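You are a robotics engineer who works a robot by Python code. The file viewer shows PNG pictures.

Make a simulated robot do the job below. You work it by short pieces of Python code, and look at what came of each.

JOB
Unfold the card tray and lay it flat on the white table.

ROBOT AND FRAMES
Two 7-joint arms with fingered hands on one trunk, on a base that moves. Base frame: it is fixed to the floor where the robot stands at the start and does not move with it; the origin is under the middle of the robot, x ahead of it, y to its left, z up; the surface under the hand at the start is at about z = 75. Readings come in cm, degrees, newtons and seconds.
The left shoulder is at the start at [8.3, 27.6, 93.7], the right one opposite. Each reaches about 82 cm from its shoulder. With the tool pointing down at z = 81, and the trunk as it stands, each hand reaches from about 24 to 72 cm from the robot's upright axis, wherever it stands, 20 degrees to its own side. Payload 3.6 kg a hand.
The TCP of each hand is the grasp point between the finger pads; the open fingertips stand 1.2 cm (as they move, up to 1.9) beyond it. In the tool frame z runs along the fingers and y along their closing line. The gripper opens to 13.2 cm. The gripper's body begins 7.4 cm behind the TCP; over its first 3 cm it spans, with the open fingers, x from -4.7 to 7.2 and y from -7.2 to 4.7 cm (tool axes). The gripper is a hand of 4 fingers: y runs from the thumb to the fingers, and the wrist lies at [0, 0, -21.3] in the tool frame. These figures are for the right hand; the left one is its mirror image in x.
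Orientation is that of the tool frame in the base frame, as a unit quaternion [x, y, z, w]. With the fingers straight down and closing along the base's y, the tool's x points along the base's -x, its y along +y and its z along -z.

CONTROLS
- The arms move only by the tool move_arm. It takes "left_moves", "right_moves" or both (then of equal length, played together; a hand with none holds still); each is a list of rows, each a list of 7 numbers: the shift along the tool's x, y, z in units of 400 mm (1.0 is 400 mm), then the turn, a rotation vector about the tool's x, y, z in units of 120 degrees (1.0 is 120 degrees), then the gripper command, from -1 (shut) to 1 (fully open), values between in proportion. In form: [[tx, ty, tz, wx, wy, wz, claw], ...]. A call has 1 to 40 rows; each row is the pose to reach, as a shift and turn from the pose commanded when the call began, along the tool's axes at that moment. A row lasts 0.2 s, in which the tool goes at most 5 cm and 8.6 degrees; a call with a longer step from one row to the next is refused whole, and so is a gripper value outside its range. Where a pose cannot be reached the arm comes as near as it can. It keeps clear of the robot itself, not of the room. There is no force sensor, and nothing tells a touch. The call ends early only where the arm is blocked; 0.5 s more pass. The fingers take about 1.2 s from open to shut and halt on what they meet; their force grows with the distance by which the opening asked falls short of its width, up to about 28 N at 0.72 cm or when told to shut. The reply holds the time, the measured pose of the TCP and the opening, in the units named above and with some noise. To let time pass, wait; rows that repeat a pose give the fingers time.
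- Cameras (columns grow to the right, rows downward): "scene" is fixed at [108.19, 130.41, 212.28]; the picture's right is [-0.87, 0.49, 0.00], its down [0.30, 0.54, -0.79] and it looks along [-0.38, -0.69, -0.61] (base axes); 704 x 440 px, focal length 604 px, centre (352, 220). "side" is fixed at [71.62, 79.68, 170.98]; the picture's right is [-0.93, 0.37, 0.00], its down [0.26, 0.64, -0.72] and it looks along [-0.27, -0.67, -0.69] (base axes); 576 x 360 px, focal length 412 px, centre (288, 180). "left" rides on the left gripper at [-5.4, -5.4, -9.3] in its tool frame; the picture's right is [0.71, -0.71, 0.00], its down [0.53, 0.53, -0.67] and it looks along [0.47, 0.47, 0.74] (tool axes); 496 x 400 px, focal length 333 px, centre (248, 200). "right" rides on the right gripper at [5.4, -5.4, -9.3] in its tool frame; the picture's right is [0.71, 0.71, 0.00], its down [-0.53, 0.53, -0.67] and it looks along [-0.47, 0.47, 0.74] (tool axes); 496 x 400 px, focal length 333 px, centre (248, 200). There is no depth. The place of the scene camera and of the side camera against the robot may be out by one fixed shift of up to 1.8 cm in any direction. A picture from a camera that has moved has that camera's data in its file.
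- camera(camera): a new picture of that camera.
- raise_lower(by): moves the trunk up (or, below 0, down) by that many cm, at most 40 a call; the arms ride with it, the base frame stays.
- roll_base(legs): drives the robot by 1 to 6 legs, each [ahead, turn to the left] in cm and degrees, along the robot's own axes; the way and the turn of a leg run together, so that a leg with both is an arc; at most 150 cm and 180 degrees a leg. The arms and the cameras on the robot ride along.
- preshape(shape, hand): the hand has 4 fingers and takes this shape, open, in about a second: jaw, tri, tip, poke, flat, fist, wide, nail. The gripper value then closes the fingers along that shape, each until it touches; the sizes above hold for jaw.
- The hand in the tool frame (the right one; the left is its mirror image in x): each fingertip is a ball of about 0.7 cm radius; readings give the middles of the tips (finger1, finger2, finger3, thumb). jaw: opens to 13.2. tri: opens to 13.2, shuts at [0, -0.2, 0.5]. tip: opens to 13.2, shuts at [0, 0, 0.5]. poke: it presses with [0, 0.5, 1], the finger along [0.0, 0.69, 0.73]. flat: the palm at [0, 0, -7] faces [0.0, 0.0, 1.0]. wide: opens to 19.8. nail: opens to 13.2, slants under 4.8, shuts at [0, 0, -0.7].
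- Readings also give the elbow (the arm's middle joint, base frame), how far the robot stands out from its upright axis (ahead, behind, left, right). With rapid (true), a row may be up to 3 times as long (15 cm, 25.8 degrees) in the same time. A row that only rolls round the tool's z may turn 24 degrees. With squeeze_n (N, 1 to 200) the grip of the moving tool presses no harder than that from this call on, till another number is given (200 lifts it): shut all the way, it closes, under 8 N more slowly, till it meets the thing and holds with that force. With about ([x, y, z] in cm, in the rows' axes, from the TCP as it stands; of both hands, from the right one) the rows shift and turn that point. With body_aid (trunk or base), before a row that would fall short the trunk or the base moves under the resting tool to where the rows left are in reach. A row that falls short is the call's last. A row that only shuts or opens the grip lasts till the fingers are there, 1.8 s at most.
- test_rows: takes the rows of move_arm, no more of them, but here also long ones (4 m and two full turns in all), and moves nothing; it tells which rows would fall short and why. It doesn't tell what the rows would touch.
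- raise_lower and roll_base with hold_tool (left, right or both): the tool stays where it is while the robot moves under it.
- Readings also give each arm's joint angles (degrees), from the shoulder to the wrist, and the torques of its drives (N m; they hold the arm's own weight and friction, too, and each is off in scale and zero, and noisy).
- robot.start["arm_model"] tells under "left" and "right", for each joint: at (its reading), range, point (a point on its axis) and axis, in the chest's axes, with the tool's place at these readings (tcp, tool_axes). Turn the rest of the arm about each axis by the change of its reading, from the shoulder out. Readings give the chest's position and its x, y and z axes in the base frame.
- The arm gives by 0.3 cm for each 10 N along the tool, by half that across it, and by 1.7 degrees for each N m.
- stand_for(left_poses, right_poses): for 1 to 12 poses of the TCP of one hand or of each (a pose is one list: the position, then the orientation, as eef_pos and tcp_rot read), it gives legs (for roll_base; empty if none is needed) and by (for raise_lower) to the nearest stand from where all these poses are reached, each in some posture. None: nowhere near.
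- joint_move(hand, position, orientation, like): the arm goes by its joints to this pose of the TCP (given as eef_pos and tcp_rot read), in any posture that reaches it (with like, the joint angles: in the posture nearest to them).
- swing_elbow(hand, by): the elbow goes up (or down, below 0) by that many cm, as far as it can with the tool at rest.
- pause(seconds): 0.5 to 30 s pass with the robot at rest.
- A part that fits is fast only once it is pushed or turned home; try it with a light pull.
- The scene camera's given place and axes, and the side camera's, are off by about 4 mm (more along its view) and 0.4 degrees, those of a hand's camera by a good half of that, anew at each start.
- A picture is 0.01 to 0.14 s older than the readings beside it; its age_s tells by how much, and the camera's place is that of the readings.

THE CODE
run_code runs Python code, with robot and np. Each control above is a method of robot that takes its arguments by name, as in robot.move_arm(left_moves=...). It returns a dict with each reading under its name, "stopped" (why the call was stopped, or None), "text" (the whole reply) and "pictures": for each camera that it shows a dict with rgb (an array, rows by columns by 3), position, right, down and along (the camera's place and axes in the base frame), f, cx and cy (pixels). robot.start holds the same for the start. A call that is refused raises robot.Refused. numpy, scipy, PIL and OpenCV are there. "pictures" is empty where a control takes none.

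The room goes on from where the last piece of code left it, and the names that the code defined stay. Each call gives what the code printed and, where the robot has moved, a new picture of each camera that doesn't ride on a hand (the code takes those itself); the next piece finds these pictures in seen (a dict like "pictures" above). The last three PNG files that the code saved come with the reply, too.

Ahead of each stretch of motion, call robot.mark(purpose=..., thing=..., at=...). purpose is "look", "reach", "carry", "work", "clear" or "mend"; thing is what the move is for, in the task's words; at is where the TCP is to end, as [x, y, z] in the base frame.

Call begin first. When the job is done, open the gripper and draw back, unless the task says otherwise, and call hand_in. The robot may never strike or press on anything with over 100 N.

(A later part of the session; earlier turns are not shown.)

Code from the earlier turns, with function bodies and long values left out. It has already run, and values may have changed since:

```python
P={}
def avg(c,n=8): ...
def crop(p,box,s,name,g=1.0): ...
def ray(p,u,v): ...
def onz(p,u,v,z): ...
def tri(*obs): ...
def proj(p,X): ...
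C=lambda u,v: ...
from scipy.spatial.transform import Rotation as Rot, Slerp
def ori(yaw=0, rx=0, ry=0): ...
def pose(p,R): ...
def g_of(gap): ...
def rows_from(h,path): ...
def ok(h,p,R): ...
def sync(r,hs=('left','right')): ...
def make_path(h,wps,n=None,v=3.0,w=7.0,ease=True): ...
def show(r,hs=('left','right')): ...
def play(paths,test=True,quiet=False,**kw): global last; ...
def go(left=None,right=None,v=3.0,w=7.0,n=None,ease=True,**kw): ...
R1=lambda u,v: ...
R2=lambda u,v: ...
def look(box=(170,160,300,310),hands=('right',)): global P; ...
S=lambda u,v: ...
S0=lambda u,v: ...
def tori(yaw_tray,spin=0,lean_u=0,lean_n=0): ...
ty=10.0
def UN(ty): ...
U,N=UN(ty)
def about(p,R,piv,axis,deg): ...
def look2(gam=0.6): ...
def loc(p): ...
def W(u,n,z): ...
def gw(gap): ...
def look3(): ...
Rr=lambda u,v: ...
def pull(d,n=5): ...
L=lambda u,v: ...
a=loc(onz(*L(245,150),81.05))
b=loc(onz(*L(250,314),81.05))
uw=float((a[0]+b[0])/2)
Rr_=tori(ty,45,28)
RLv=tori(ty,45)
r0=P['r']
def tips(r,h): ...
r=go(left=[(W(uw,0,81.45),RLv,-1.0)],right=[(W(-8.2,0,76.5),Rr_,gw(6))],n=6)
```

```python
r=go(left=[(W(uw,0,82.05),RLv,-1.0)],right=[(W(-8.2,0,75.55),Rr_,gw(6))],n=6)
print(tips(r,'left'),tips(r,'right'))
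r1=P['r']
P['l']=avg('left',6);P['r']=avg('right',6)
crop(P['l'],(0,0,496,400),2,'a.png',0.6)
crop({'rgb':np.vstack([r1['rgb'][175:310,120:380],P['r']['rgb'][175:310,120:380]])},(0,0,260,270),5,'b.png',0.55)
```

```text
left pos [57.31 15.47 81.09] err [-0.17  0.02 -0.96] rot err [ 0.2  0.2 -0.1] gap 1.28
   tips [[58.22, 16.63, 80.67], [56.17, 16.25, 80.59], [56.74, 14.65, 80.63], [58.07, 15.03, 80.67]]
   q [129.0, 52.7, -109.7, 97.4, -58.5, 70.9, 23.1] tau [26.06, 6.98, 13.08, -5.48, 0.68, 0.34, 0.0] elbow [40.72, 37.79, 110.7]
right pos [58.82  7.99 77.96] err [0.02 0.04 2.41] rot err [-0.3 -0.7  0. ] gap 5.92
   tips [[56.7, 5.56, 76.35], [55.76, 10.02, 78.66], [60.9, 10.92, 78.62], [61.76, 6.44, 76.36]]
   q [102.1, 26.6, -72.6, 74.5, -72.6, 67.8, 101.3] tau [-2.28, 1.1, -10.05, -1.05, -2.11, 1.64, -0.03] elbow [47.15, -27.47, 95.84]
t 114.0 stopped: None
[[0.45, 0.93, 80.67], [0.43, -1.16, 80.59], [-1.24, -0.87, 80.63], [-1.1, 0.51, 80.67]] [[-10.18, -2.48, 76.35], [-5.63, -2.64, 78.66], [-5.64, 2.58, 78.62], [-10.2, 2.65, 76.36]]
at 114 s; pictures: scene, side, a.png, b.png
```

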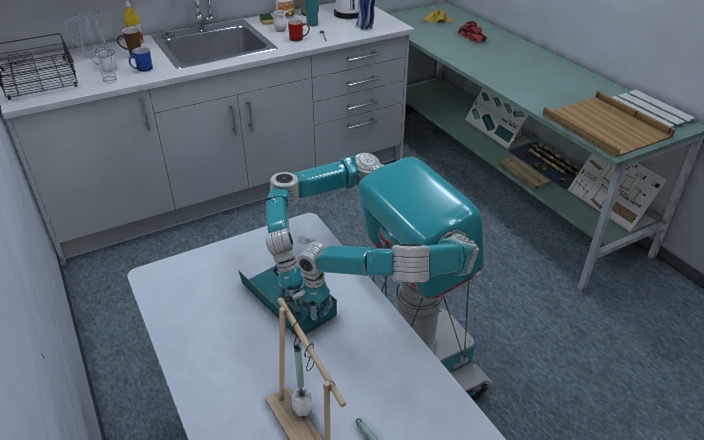

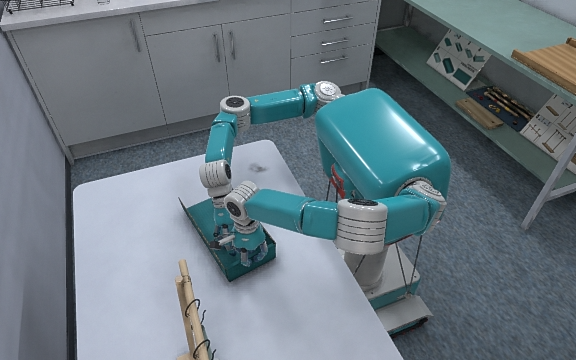

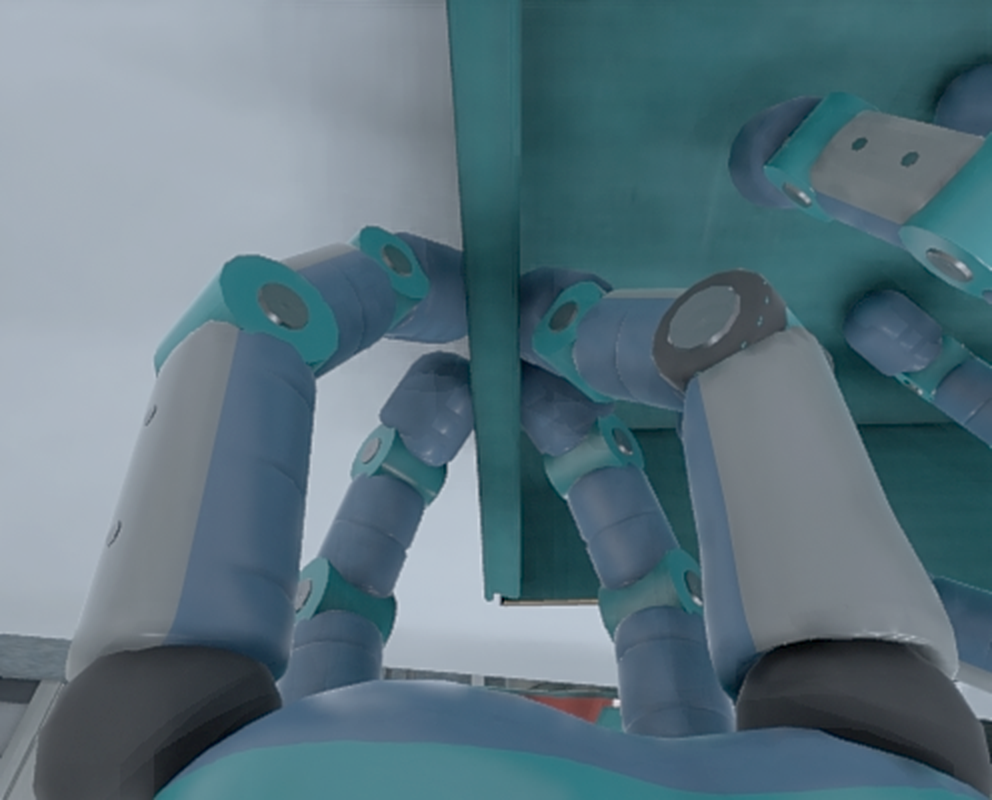

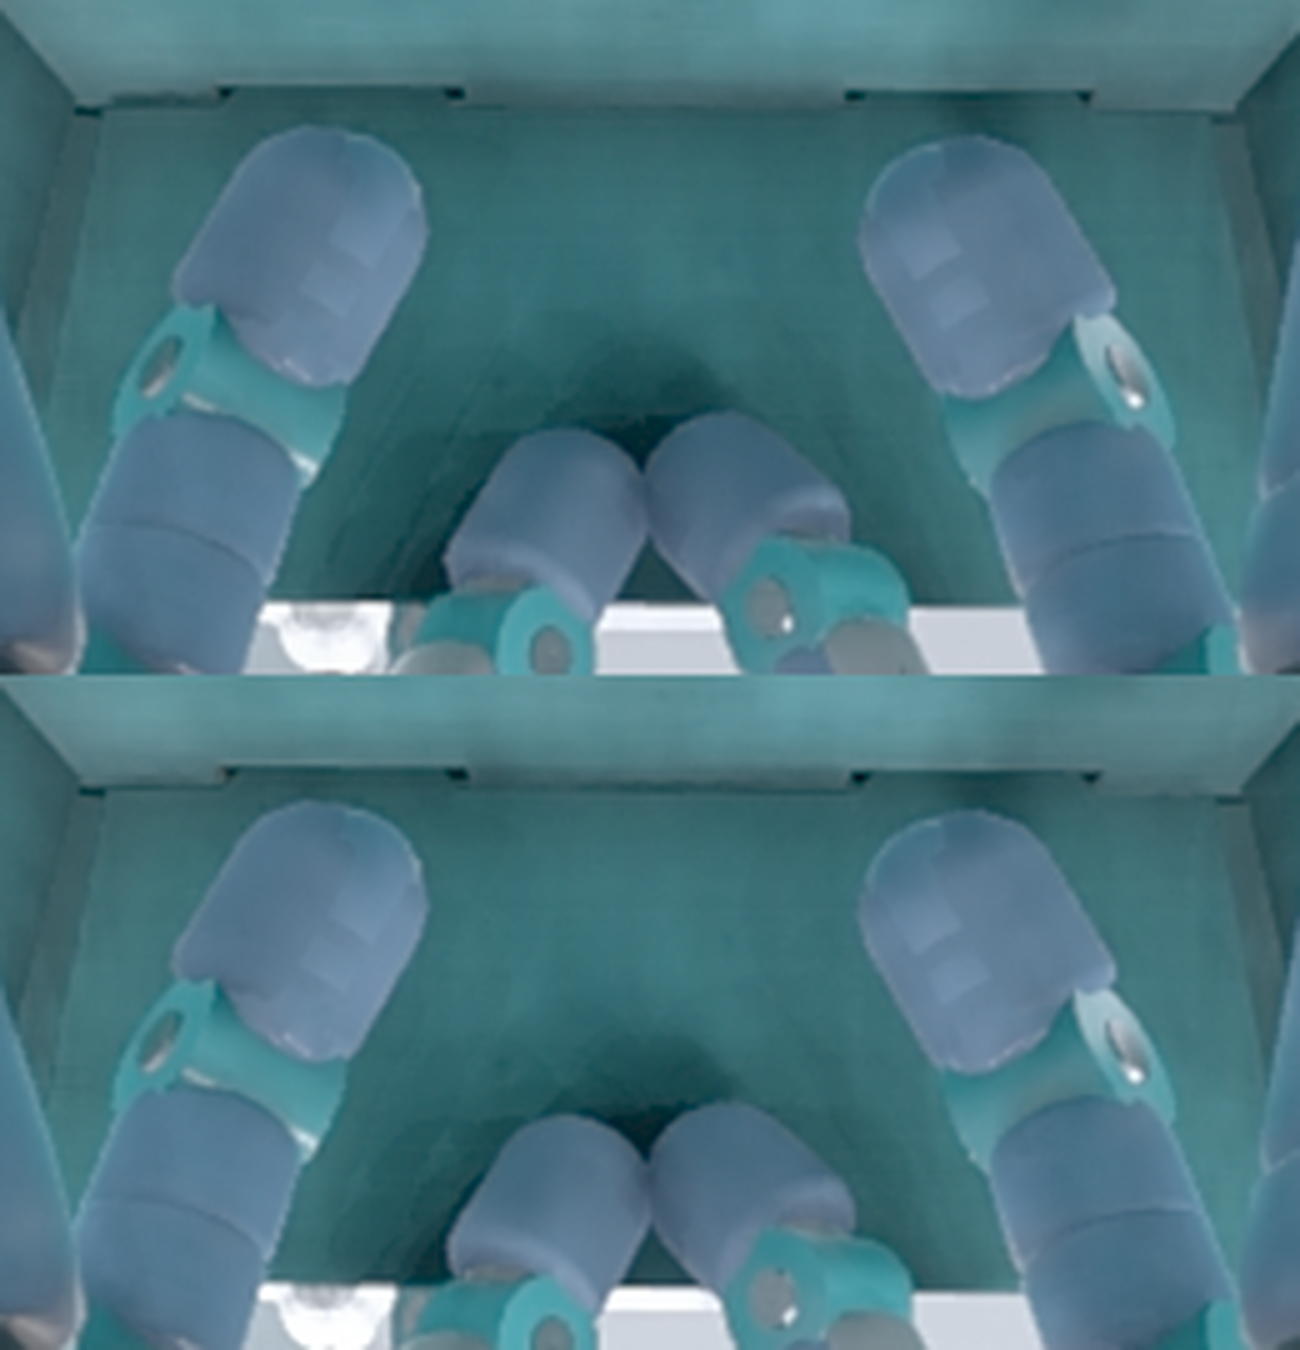

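```python
p0=W(uw,0,82.05); piv=W(uw+0.2,0,81.6)
path=[about(p0,RLv,piv,N,-a)+(-1.0,) for a in [1,3.5,7,10.5,13,14]]
r=play({'left':path}); show(r,['right'])
print(tips(r,'left'),r['left_fingertips'])
r1=P['r']
P['l']=avg('left',6);P['r']=avg('right',6)
crop(P['l'],(0,0,496,400),2,'a.png',0.6)
crop({'rgb':np.vstack([r1['rgb'][175:310,120:380],P['r']['rgb'][175:310,120:380]])},(0,0,260,270),5,'b.png',0.55)
```

```text
left pos [57.31 15.85 81.05] err [-0.15  0.29 -1.04] rot err [ 1.3  0.5 -0.1] gap 1.2
   tips [[58.24, 16.89, 80.42], [56.19, 16.5, 80.35], [56.77, 14.95, 80.76], [58.15, 15.17, 80.68]]
   q [125.1, 61.6, -106.5, 102.9, -57.9, 61.7, 19.8] tau [25.5, 6.37, 15.73, -5.55, 1.25, -1.78, 0.01] elbow [39.21, 42.57, 109.27]
t 115.7 stopped: None
right pos [58.76  7.92 77.9 ] err [-0.04 -0.03  2.35] rot err [-0.2 -0.3  0.4] gap 5.96
   tips [[56.65, 5.48, 76.31], [55.69, 9.93, 78.62], [60.82, 10.86, 78.54], [61.7, 6.39, 76.27]]
   q [101.9, 26.3, -72.5, 73.9, -72.2, 68.2, 100.5] tau [-2.19, 1.05, -8.67, -1.27, -2.01, 1.61, -0.1] elbow [47.15, -27.59, 95.95]
t 115.7 stopped: None
[[0.71, 1.0, 80.42], [0.67, -1.09, 80.35], [-0.95, -0.79, 80.76], [-0.97, 0.61, 80.68]] [[-1.47, -0.08, 0.42], [0.02, 1.38, 0.51], [0.99, -0.02, 0.46], [0.0, -1.01, 0.54]]
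at 116 s; pictures: scene, side, a.png, b.png
```

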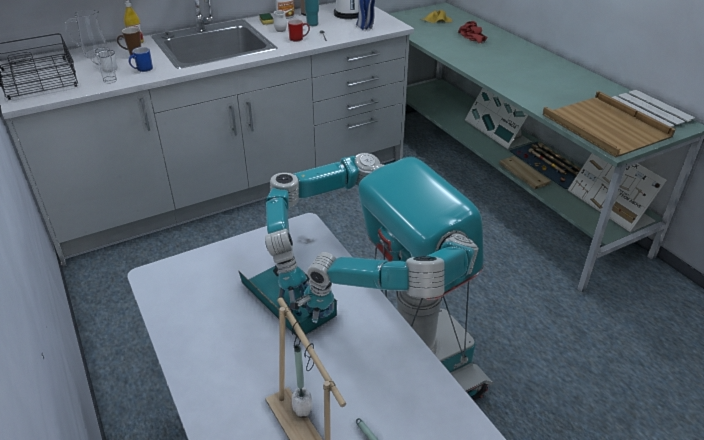

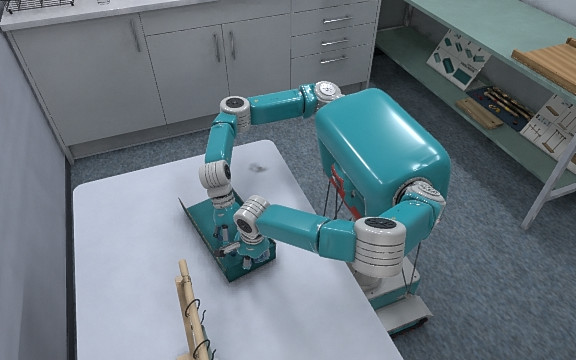

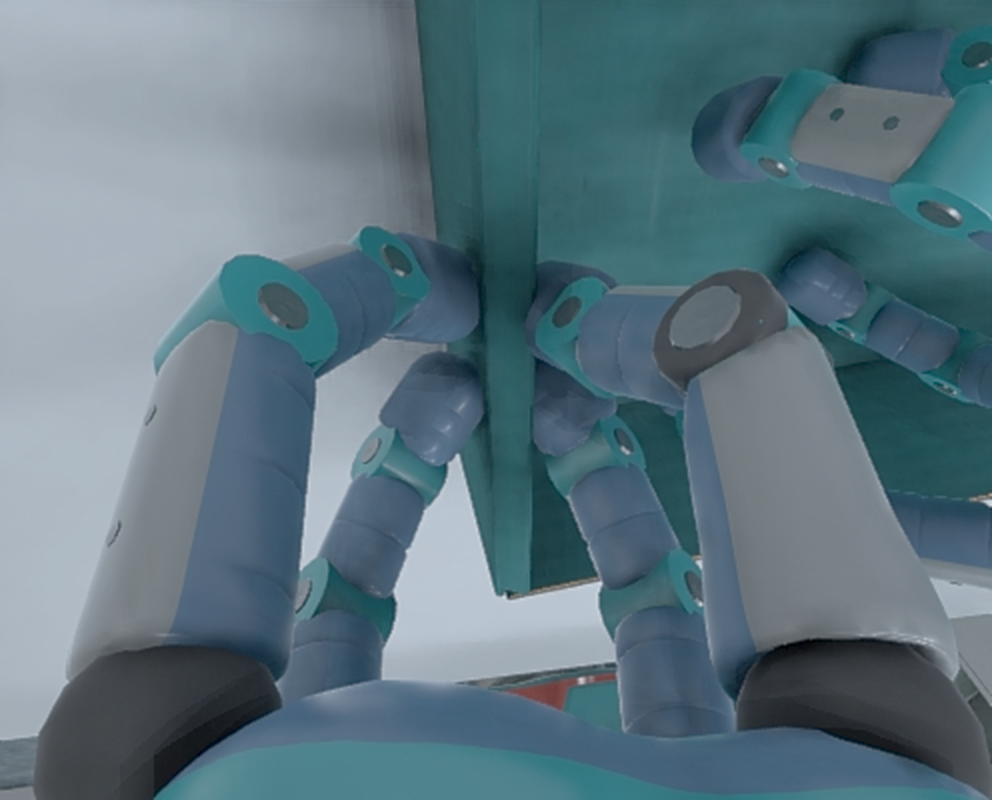

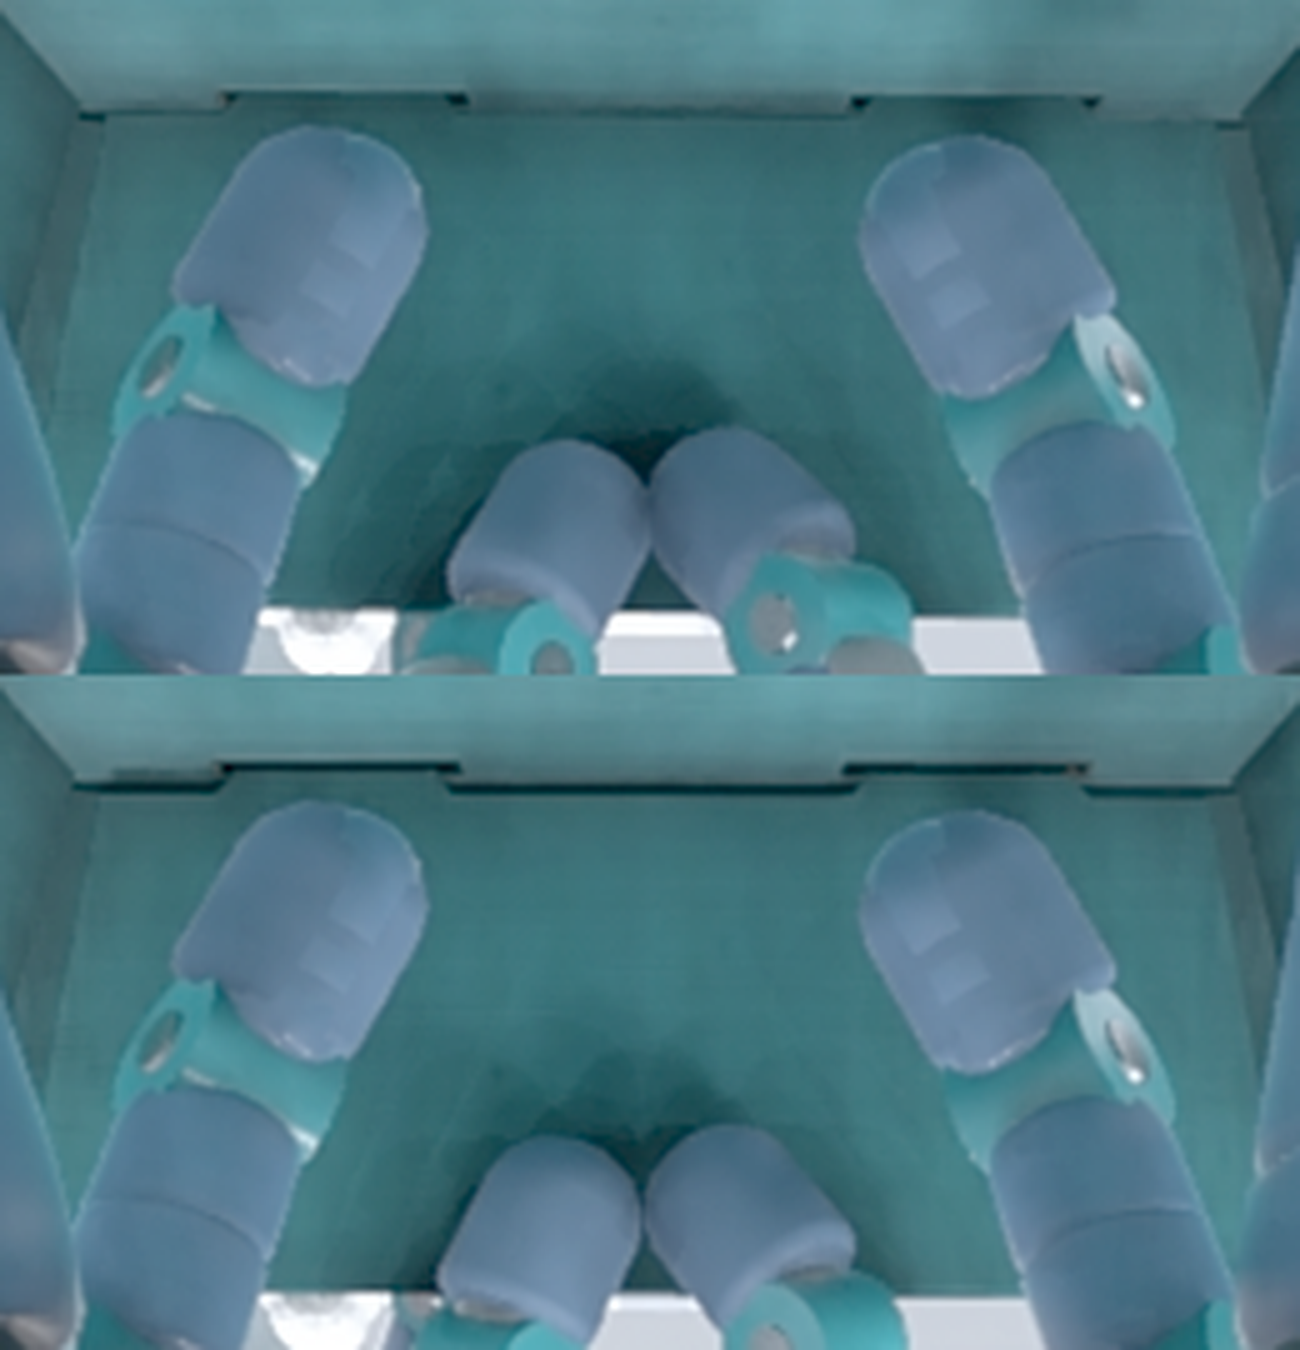

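```python
path=[about(p0,RLv,piv,N,-a)+(-1.0,) for a in [15,18,22,26,30,32]]
path=[(p-0.15*U*(k+1)/6,R,g) for k,(p,R,g) in enumerate(path)]
r=play({'left':path}); show(r,['right'])
print(tips(r,'left'),r['left_fingertips'])
r1=P['r']
P['l']=avg('left',6);P['r']=avg('right',6)
crop(P['l'],(0,0,496,400),2,'a.png',0.6)
crop({'rgb':np.vstack([r1['rgb'][175:310,120:380],P['r']['rgb'][175:310,120:380]])},(0,0,260,270),5,'b.png',0.55)
```

```text
left pos [57.27 16.04 81.09] err [-0.19  0.47 -1.  ] rot err [ 3.4  0.9 -0.2] gap 1.03
   tips [[58.23, 16.88, 80.25], [56.19, 16.46, 80.19], [56.61, 14.77, 80.95], [58.33, 15.17, 81.02]]
   q [117.4, 71.3, -101.6, 107.9, -54.4, 50.4, 11.9] tau [26.69, 4.98, 19.52, -4.43, 2.98, -4.55, 0.06] elbow [37.1, 47.48, 106.24]
t 117.2 stopped: None
right pos [58.82  7.95 77.78] err [0.02 0.   2.23] rot err [-0.5 -0.4  0.3] gap 5.95
   tips [[56.71, 5.51, 76.2], [55.76, 9.97, 78.49], [60.89, 10.89, 78.42], [61.76, 6.4, 76.16]]
   q [101.9, 26.4, -72.6, 74.0, -72.2, 68.3, 100.7] tau [-0.07, 0.19, -8.09, -0.97, -1.88, 1.13, -0.07] elbow [47.44, -27.93, 95.73]
t 117.2 stopped: None
[[0.7, 0.99, 80.25], [0.64, -1.1, 80.19], [-1.1, -0.97, 80.95], [-1.0, 0.79, 81.02]] [[-1.47, -0.08, 0.42], [0.02, 1.38, 0.51], [1.27, -0.05, 0.67], [-0.01, -1.26, 0.55]]
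at 117 s; pictures: scene, side, a.png, b.png
```

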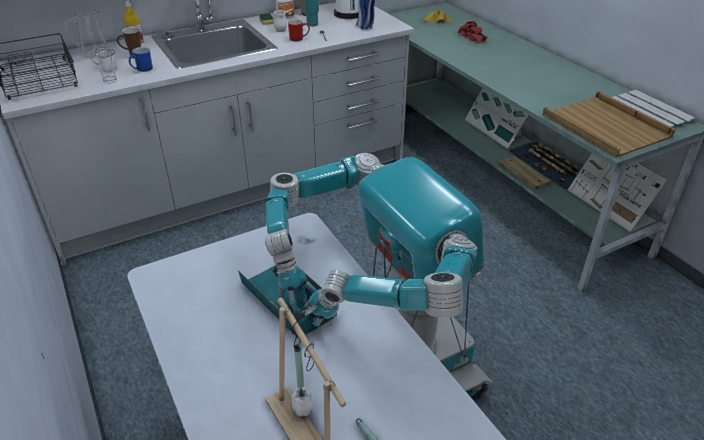

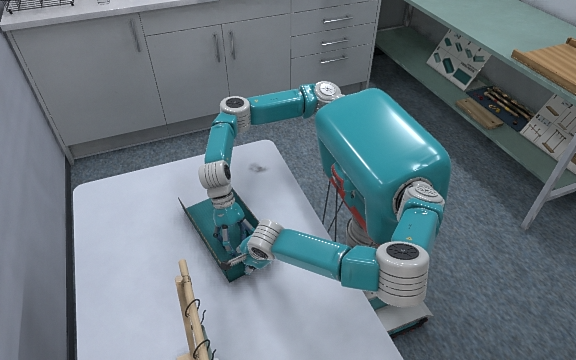

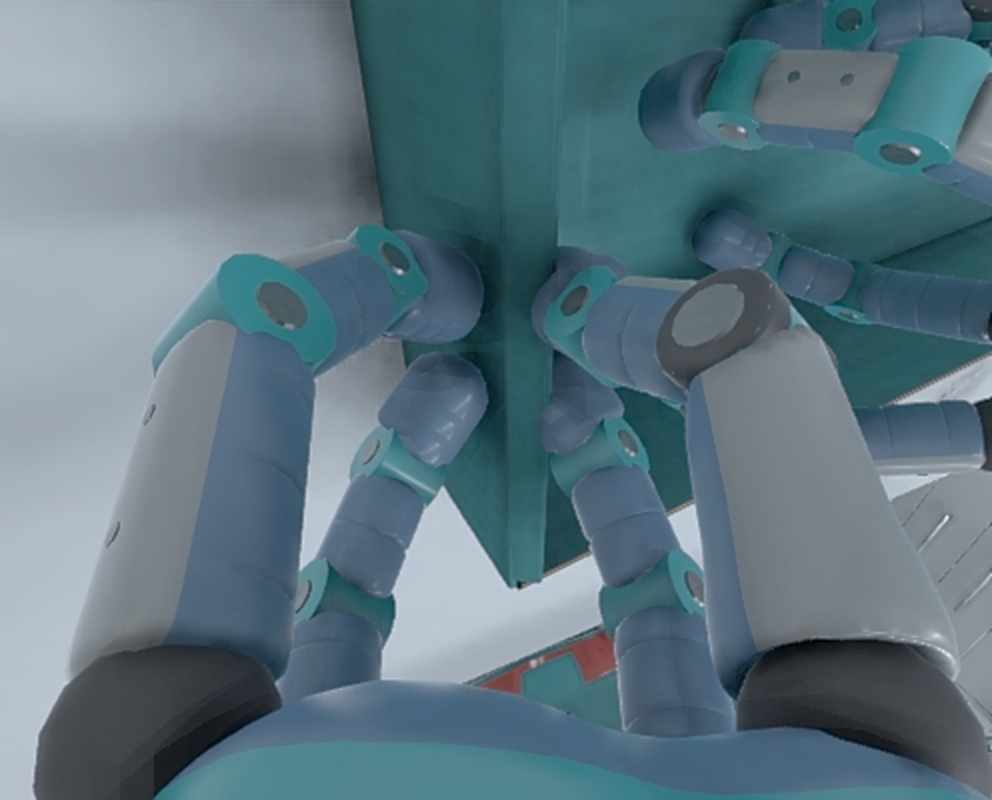

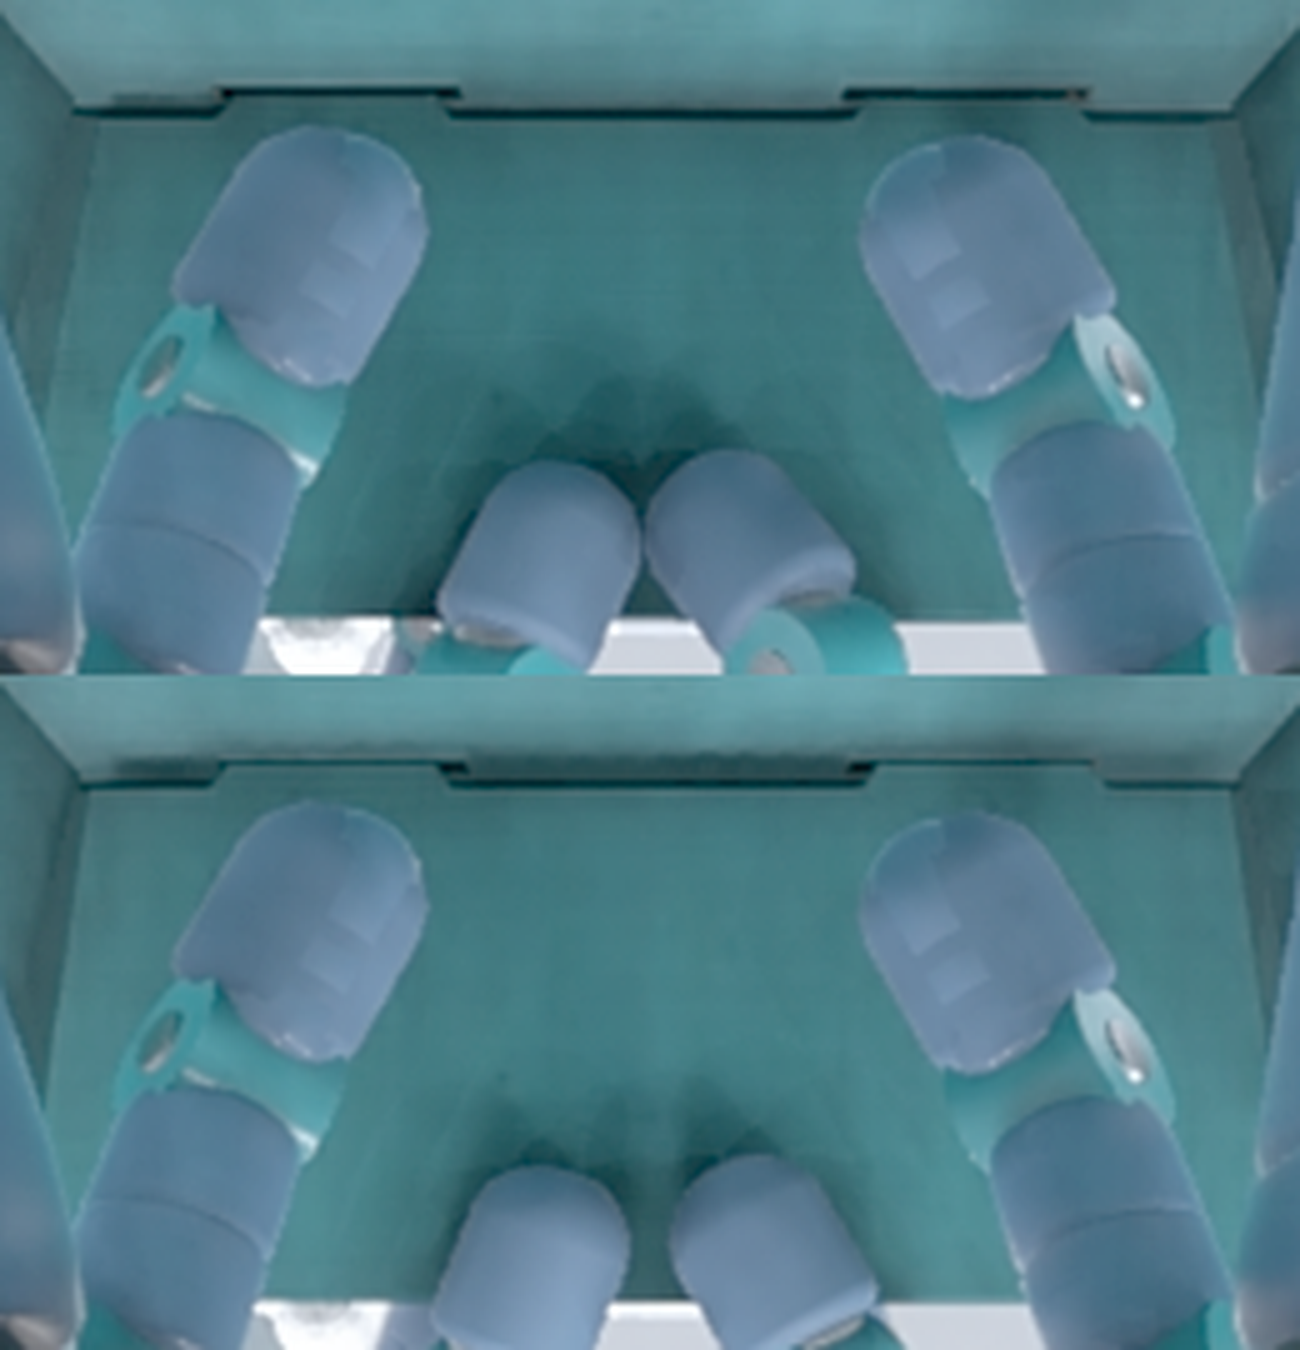

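```python
robot.mark(purpose='reach',thing='card tray floor',at=W(-14.5,0,76.8).round(1).tolist())
pl=np.array([57.32,15.95,80.72]); Rl=tori(ty,45,-29); Rr_=tori(ty,45,22)
r=go(left=[(pl,Rl,-1.0)],right=[(W(-8.2,0,77.9),tori(ty,45,28),gw(6))],n=5)
r=go(right=[(W(-11,0,79),tori(ty,45,25),gw(7.5)),(W(-14.5,0,78.4),Rr_,gw(9)),(W(-14.5,0,76.8),Rr_,gw(9))],v=1.5)
robot.mark(purpose='work',thing='card tray inner flap',at=pl.round(1).tolist())
r=play({'left':[(pl,Rl,g_of(5.5))]}); print(tips(r,'left'))
look3()
```

```text
left pos [57.25 16.16 80.85] err [-0.07  0.21  0.13] rot err [ 1.7  0.2 -0. ] gap 1.13
   tips [[58.21, 17.02, 80.03], [56.17, 16.6, 79.95], [56.62, 15.0, 80.72], [58.31, 15.3, 80.71]]
   q [119.4, 70.6, -104.0, 108.1, -54.4, 49.9, 12.5] tau [14.5, 2.62, 8.96, -2.86, 0.67, -2.11, -0.01] elbow [36.93, 47.04, 106.91]
right pos [58.85  7.91 78.35] err [ 0.05 -0.04  0.45] rot err [-0.2 -0.4  0.1] gap 5.47
   tips [[57.12, 5.81, 76.92], [56.64, 9.45, 79.02], [60.38, 10.11, 78.99], [61.36, 6.56, 77.05]]
   q [102.2, 26.7, -72.2, 73.8, -71.9, 68.6, 100.6] tau [12.36, 4.02, 3.28, 0.3, 0.37, 0.11, 0.15] elbow [47.08, -27.61, 96.07]
t 118.7 stopped: None
right pos [59.89  1.69 77.97] err [-0.01 -0.05  1.17] rot err [-0.6 -0.9  0. ] gap 9.03
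   tips [[56.9, -2.03, 76.12], [55.77, 4.56, 78.82], [62.82, 5.87, 78.8], [64.48, -1.13, 76.15]]
   q [102.2, 33.5, -74.3, 78.6, -73.0, 72.9, 99.8] tau [6.88, 2.41, -1.56, -0.36, -0.12, 0.86, 0.07] elbow [46.91, -31.41, 96.99]
t 121.0 stopped: None
left pos [57.26 15.9  80.95] err [-0.06 -0.05  0.23] rot err [ 0.  -0.1  0.2] gap 5.54
   tips [[59.32, 18.18, 79.34], [54.61, 17.26, 79.27], [55.29, 13.06, 81.76], [60.09, 14.04, 81.74]]
   q [118.3, 71.3, -103.5, 108.2, -53.8, 48.6, 11.4] tau [12.15, 2.06, 5.84, -1.43, 0.07, -0.09, 0.03] elbow [37.1, 47.12, 106.45]
t 123.0 stopped: None
[[1.79, 2.28, 79.34], [1.7, -2.52, 79.27], [-2.55, -2.57, 81.76], [-2.42, 2.33, 81.74]]
at 123 s; pictures: scene, side, a.png, b.png, c.png
```

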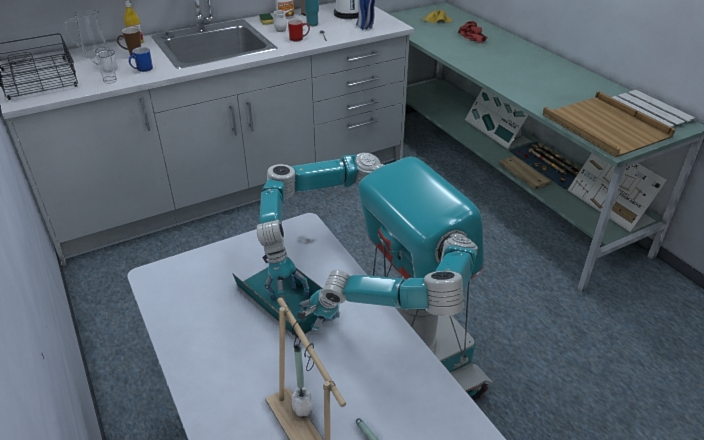

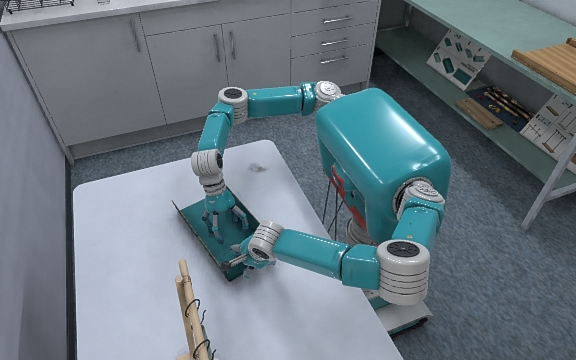

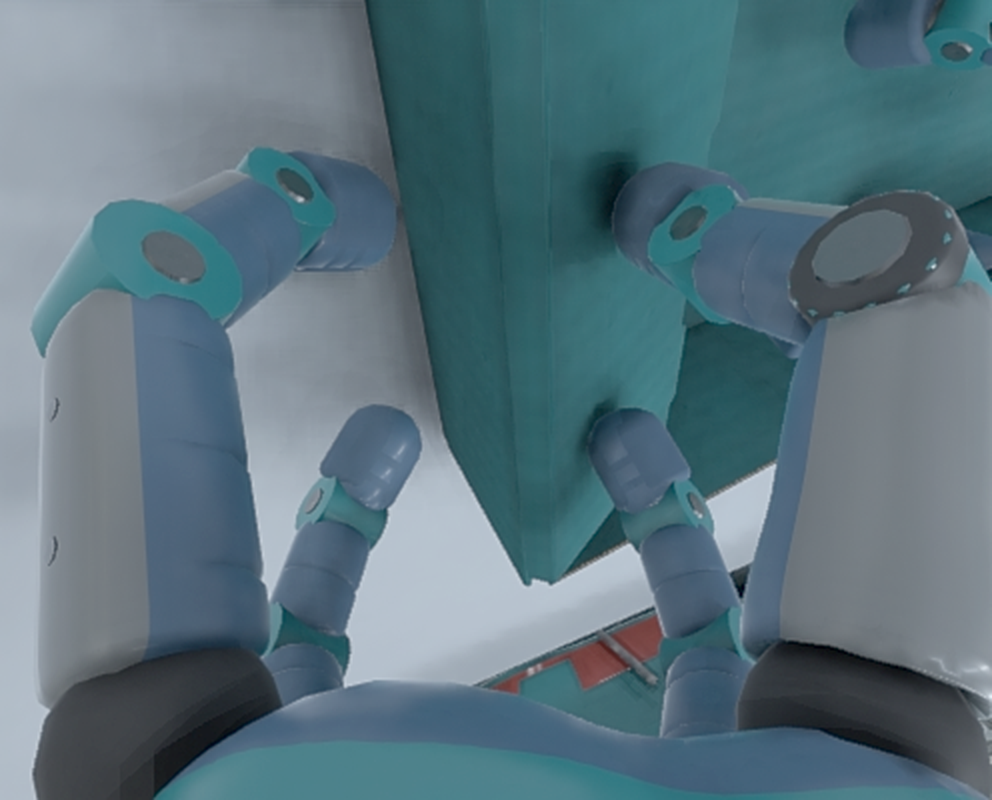

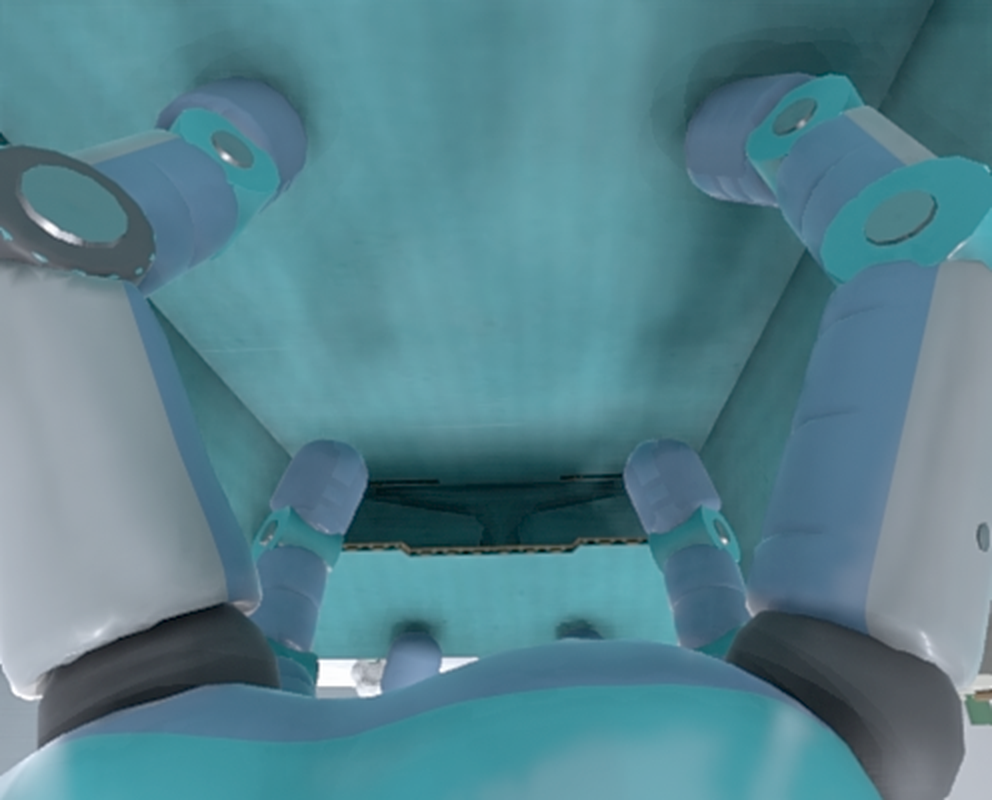

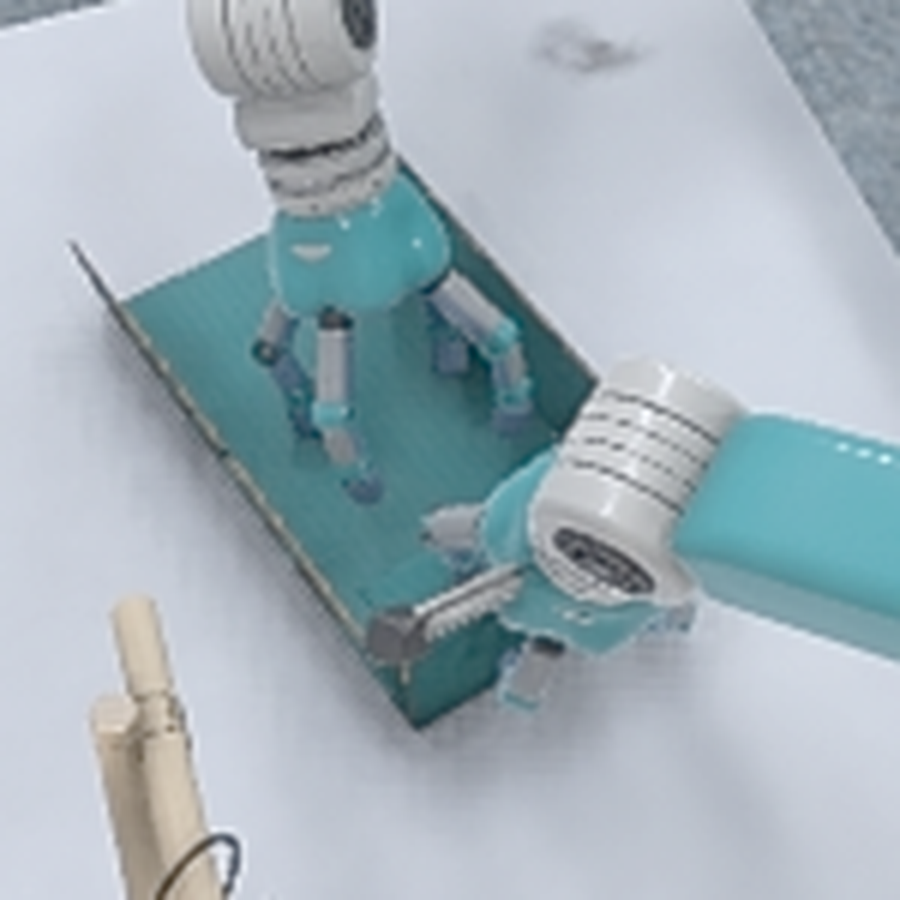

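```python
robot.mark(purpose='reach',thing='card tray inner flap',at=W(0.5,0,88.5).round(1).tolist())
r=go(left=[(W(0.2,0,84),tori(ty,45,-24),g_of(7)),(W(0.5,0,88.5),tori(ty,45,-10),g_of(9))],v=1.5)
look3()
```

```text
left pos [57.32 16.48 88.7 ] err [ 0.03 -0.03  0.2 ] rot err [0.3 0.  0.1] gap 8.91
   tips [[60.26, 20.51, 87.5], [53.22, 19.22, 87.52], [54.4, 12.22, 88.72], [61.6, 13.5, 88.82]]
   q [131.4, 62.2, -103.3, 97.0, -53.0, 74.0, 18.1] tau [12.56, 1.07, 5.96, -2.78, 0.19, -0.06, -0.03] elbow [37.44, 41.8, 111.91]
t 125.2 stopped: None
at 125 s; pictures: scene, side, a.png, b.png, c.png
```

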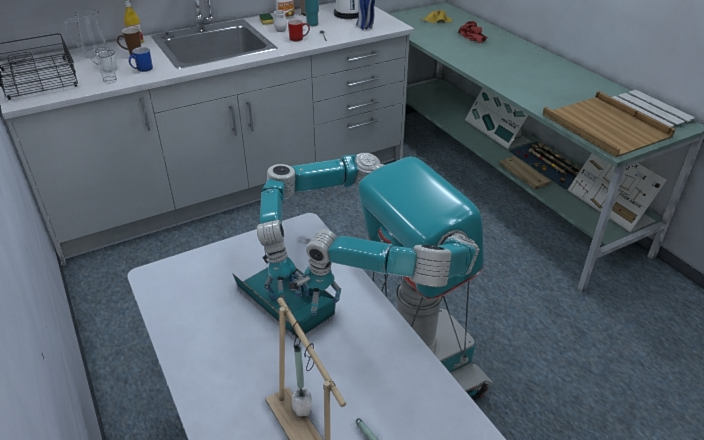

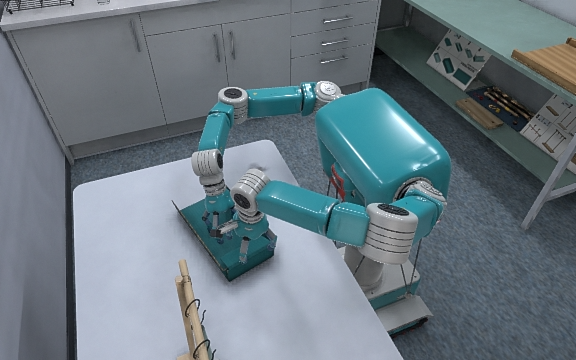

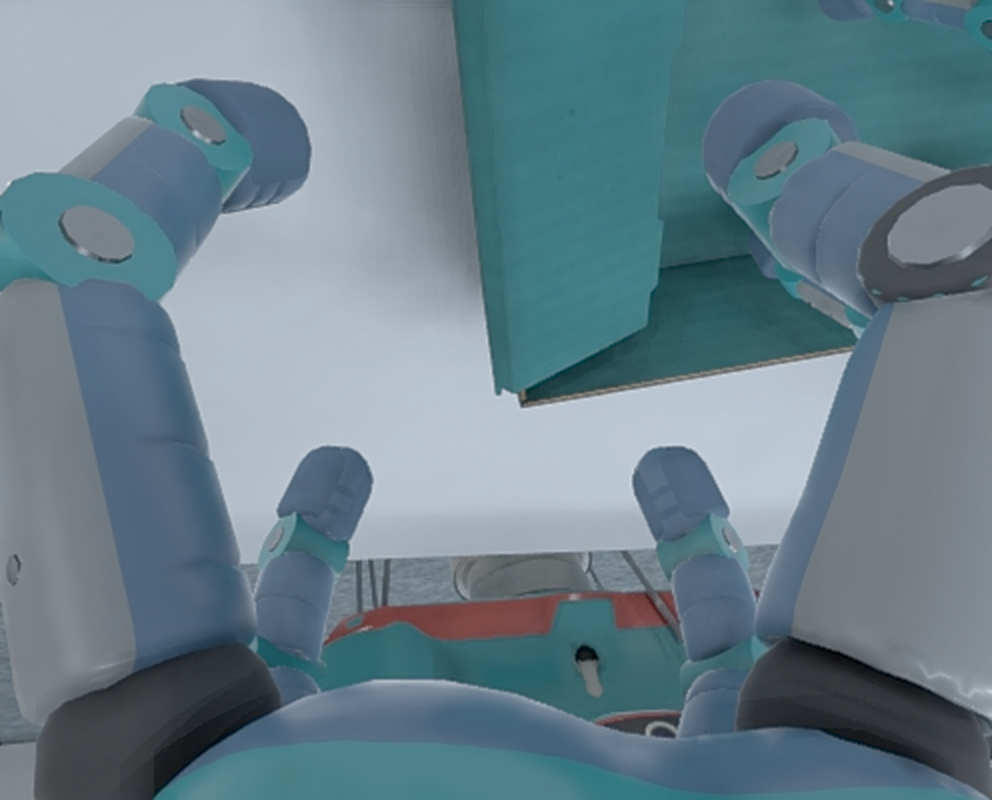

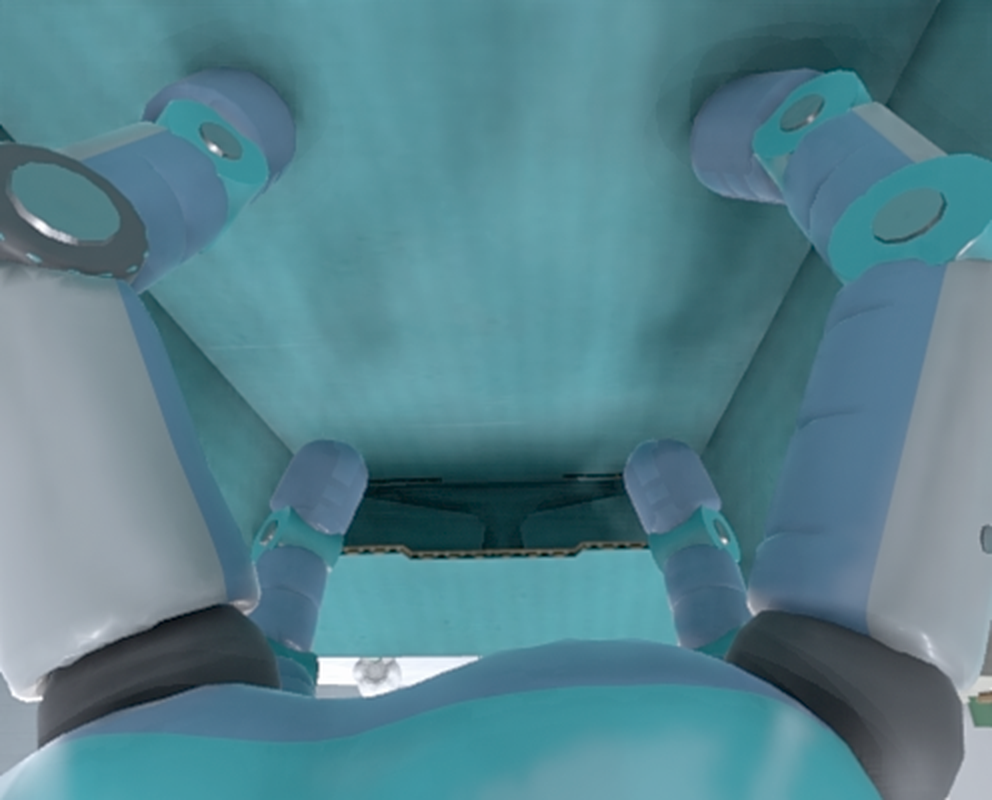

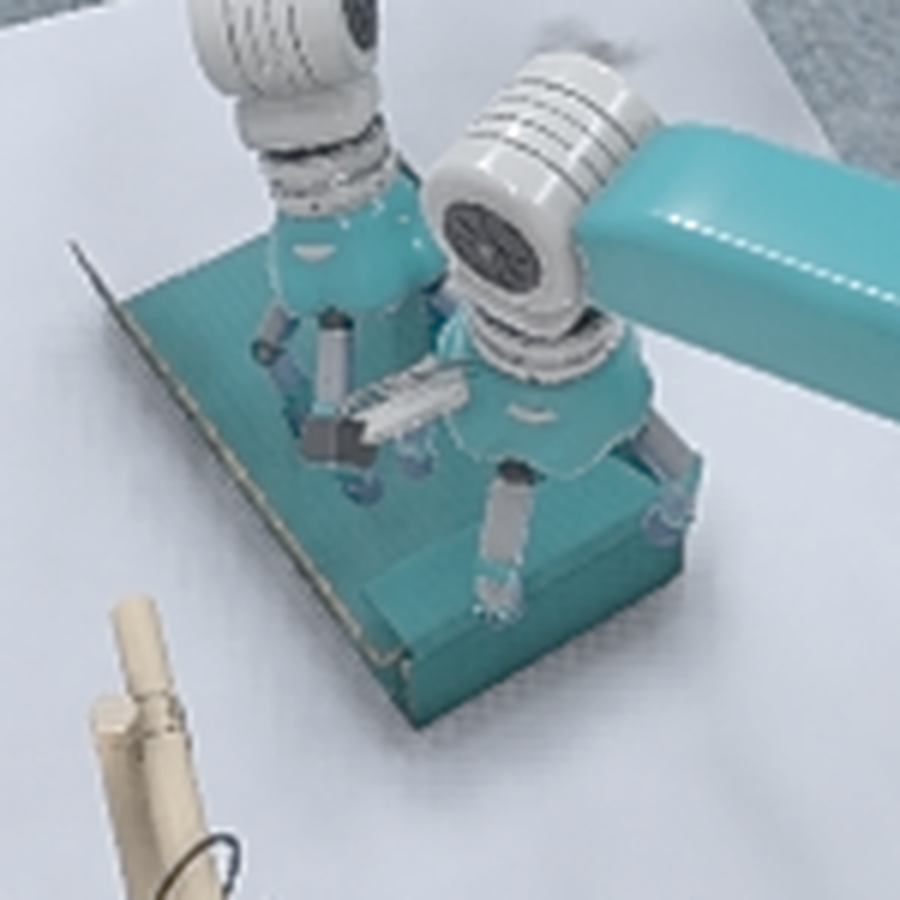

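```python
P['l']=avg('left',8);P['r']=avg('right',8)
L=lambda u,v:(P['l'],u/2,v/2); Rr=lambda u,v:(P['r'],u/2,v/2)
far=[onz(*Rr(*uv),75.3) for uv in [(152,297),(290,447)]]; near=[onz(*Rr(*uv),75.3) for uv in [(940,0),(707,445)]]
print([loc(x).tolist() for x in far+near])
print('yaw far/near',[np.degrees(np.arctan2(-(b-a)[0],(b-a)[1])) for a,b in (far,near)])
print('slots',[loc(onz(*Rr(*uv),75.3)).tolist() for uv in [(442,479),(565,475)]])
print('flap notch', [ (loc(tri(Rr(*a),L(*b))[0]).tolist(),tri(Rr(*a),L(*b))[1]) for a,b in [((575,555),(657,215)),((412,558),(671,55))]])
print('outer top corner near',loc(onz(*L(498,393),81.0)),'near wall corner',loc(onz(*L(523,405),80.85)),loc(onz(*L(850,348),80.85)),'outer top',loc(onz(*L(452,0),81.0)))
crop(P['r'],(160,225,340,335),9,'a.png',0.45)
```

```text
[[-13.09, 7.55, 75.3], [-4.74, 6.83, 75.3], [-19.64, -5.74, 75.3], [-4.88, -6.88, 75.3]]
yaw far/near [np.float64(14.923710120312752), np.float64(14.408070678567464)]
slots [[-1.7, 2.04, 75.3], [-2.11, -2.48, 75.3]]
flap notch [([-6.35, -2.16, 79.28], [np.float64(0.01), np.float64(0.01)]), ([-5.95, 2.49, 79.25], [np.float64(0.04), np.float64(0.04)])]
outer top corner near [-0.93 -7.4  81.  ] near wall corner [-1.86 -8.23 80.85] [-14.09  -7.27  80.85] outer top [ 0.16  4.35 81.  ]
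at 125 s; pictures: a.png
```

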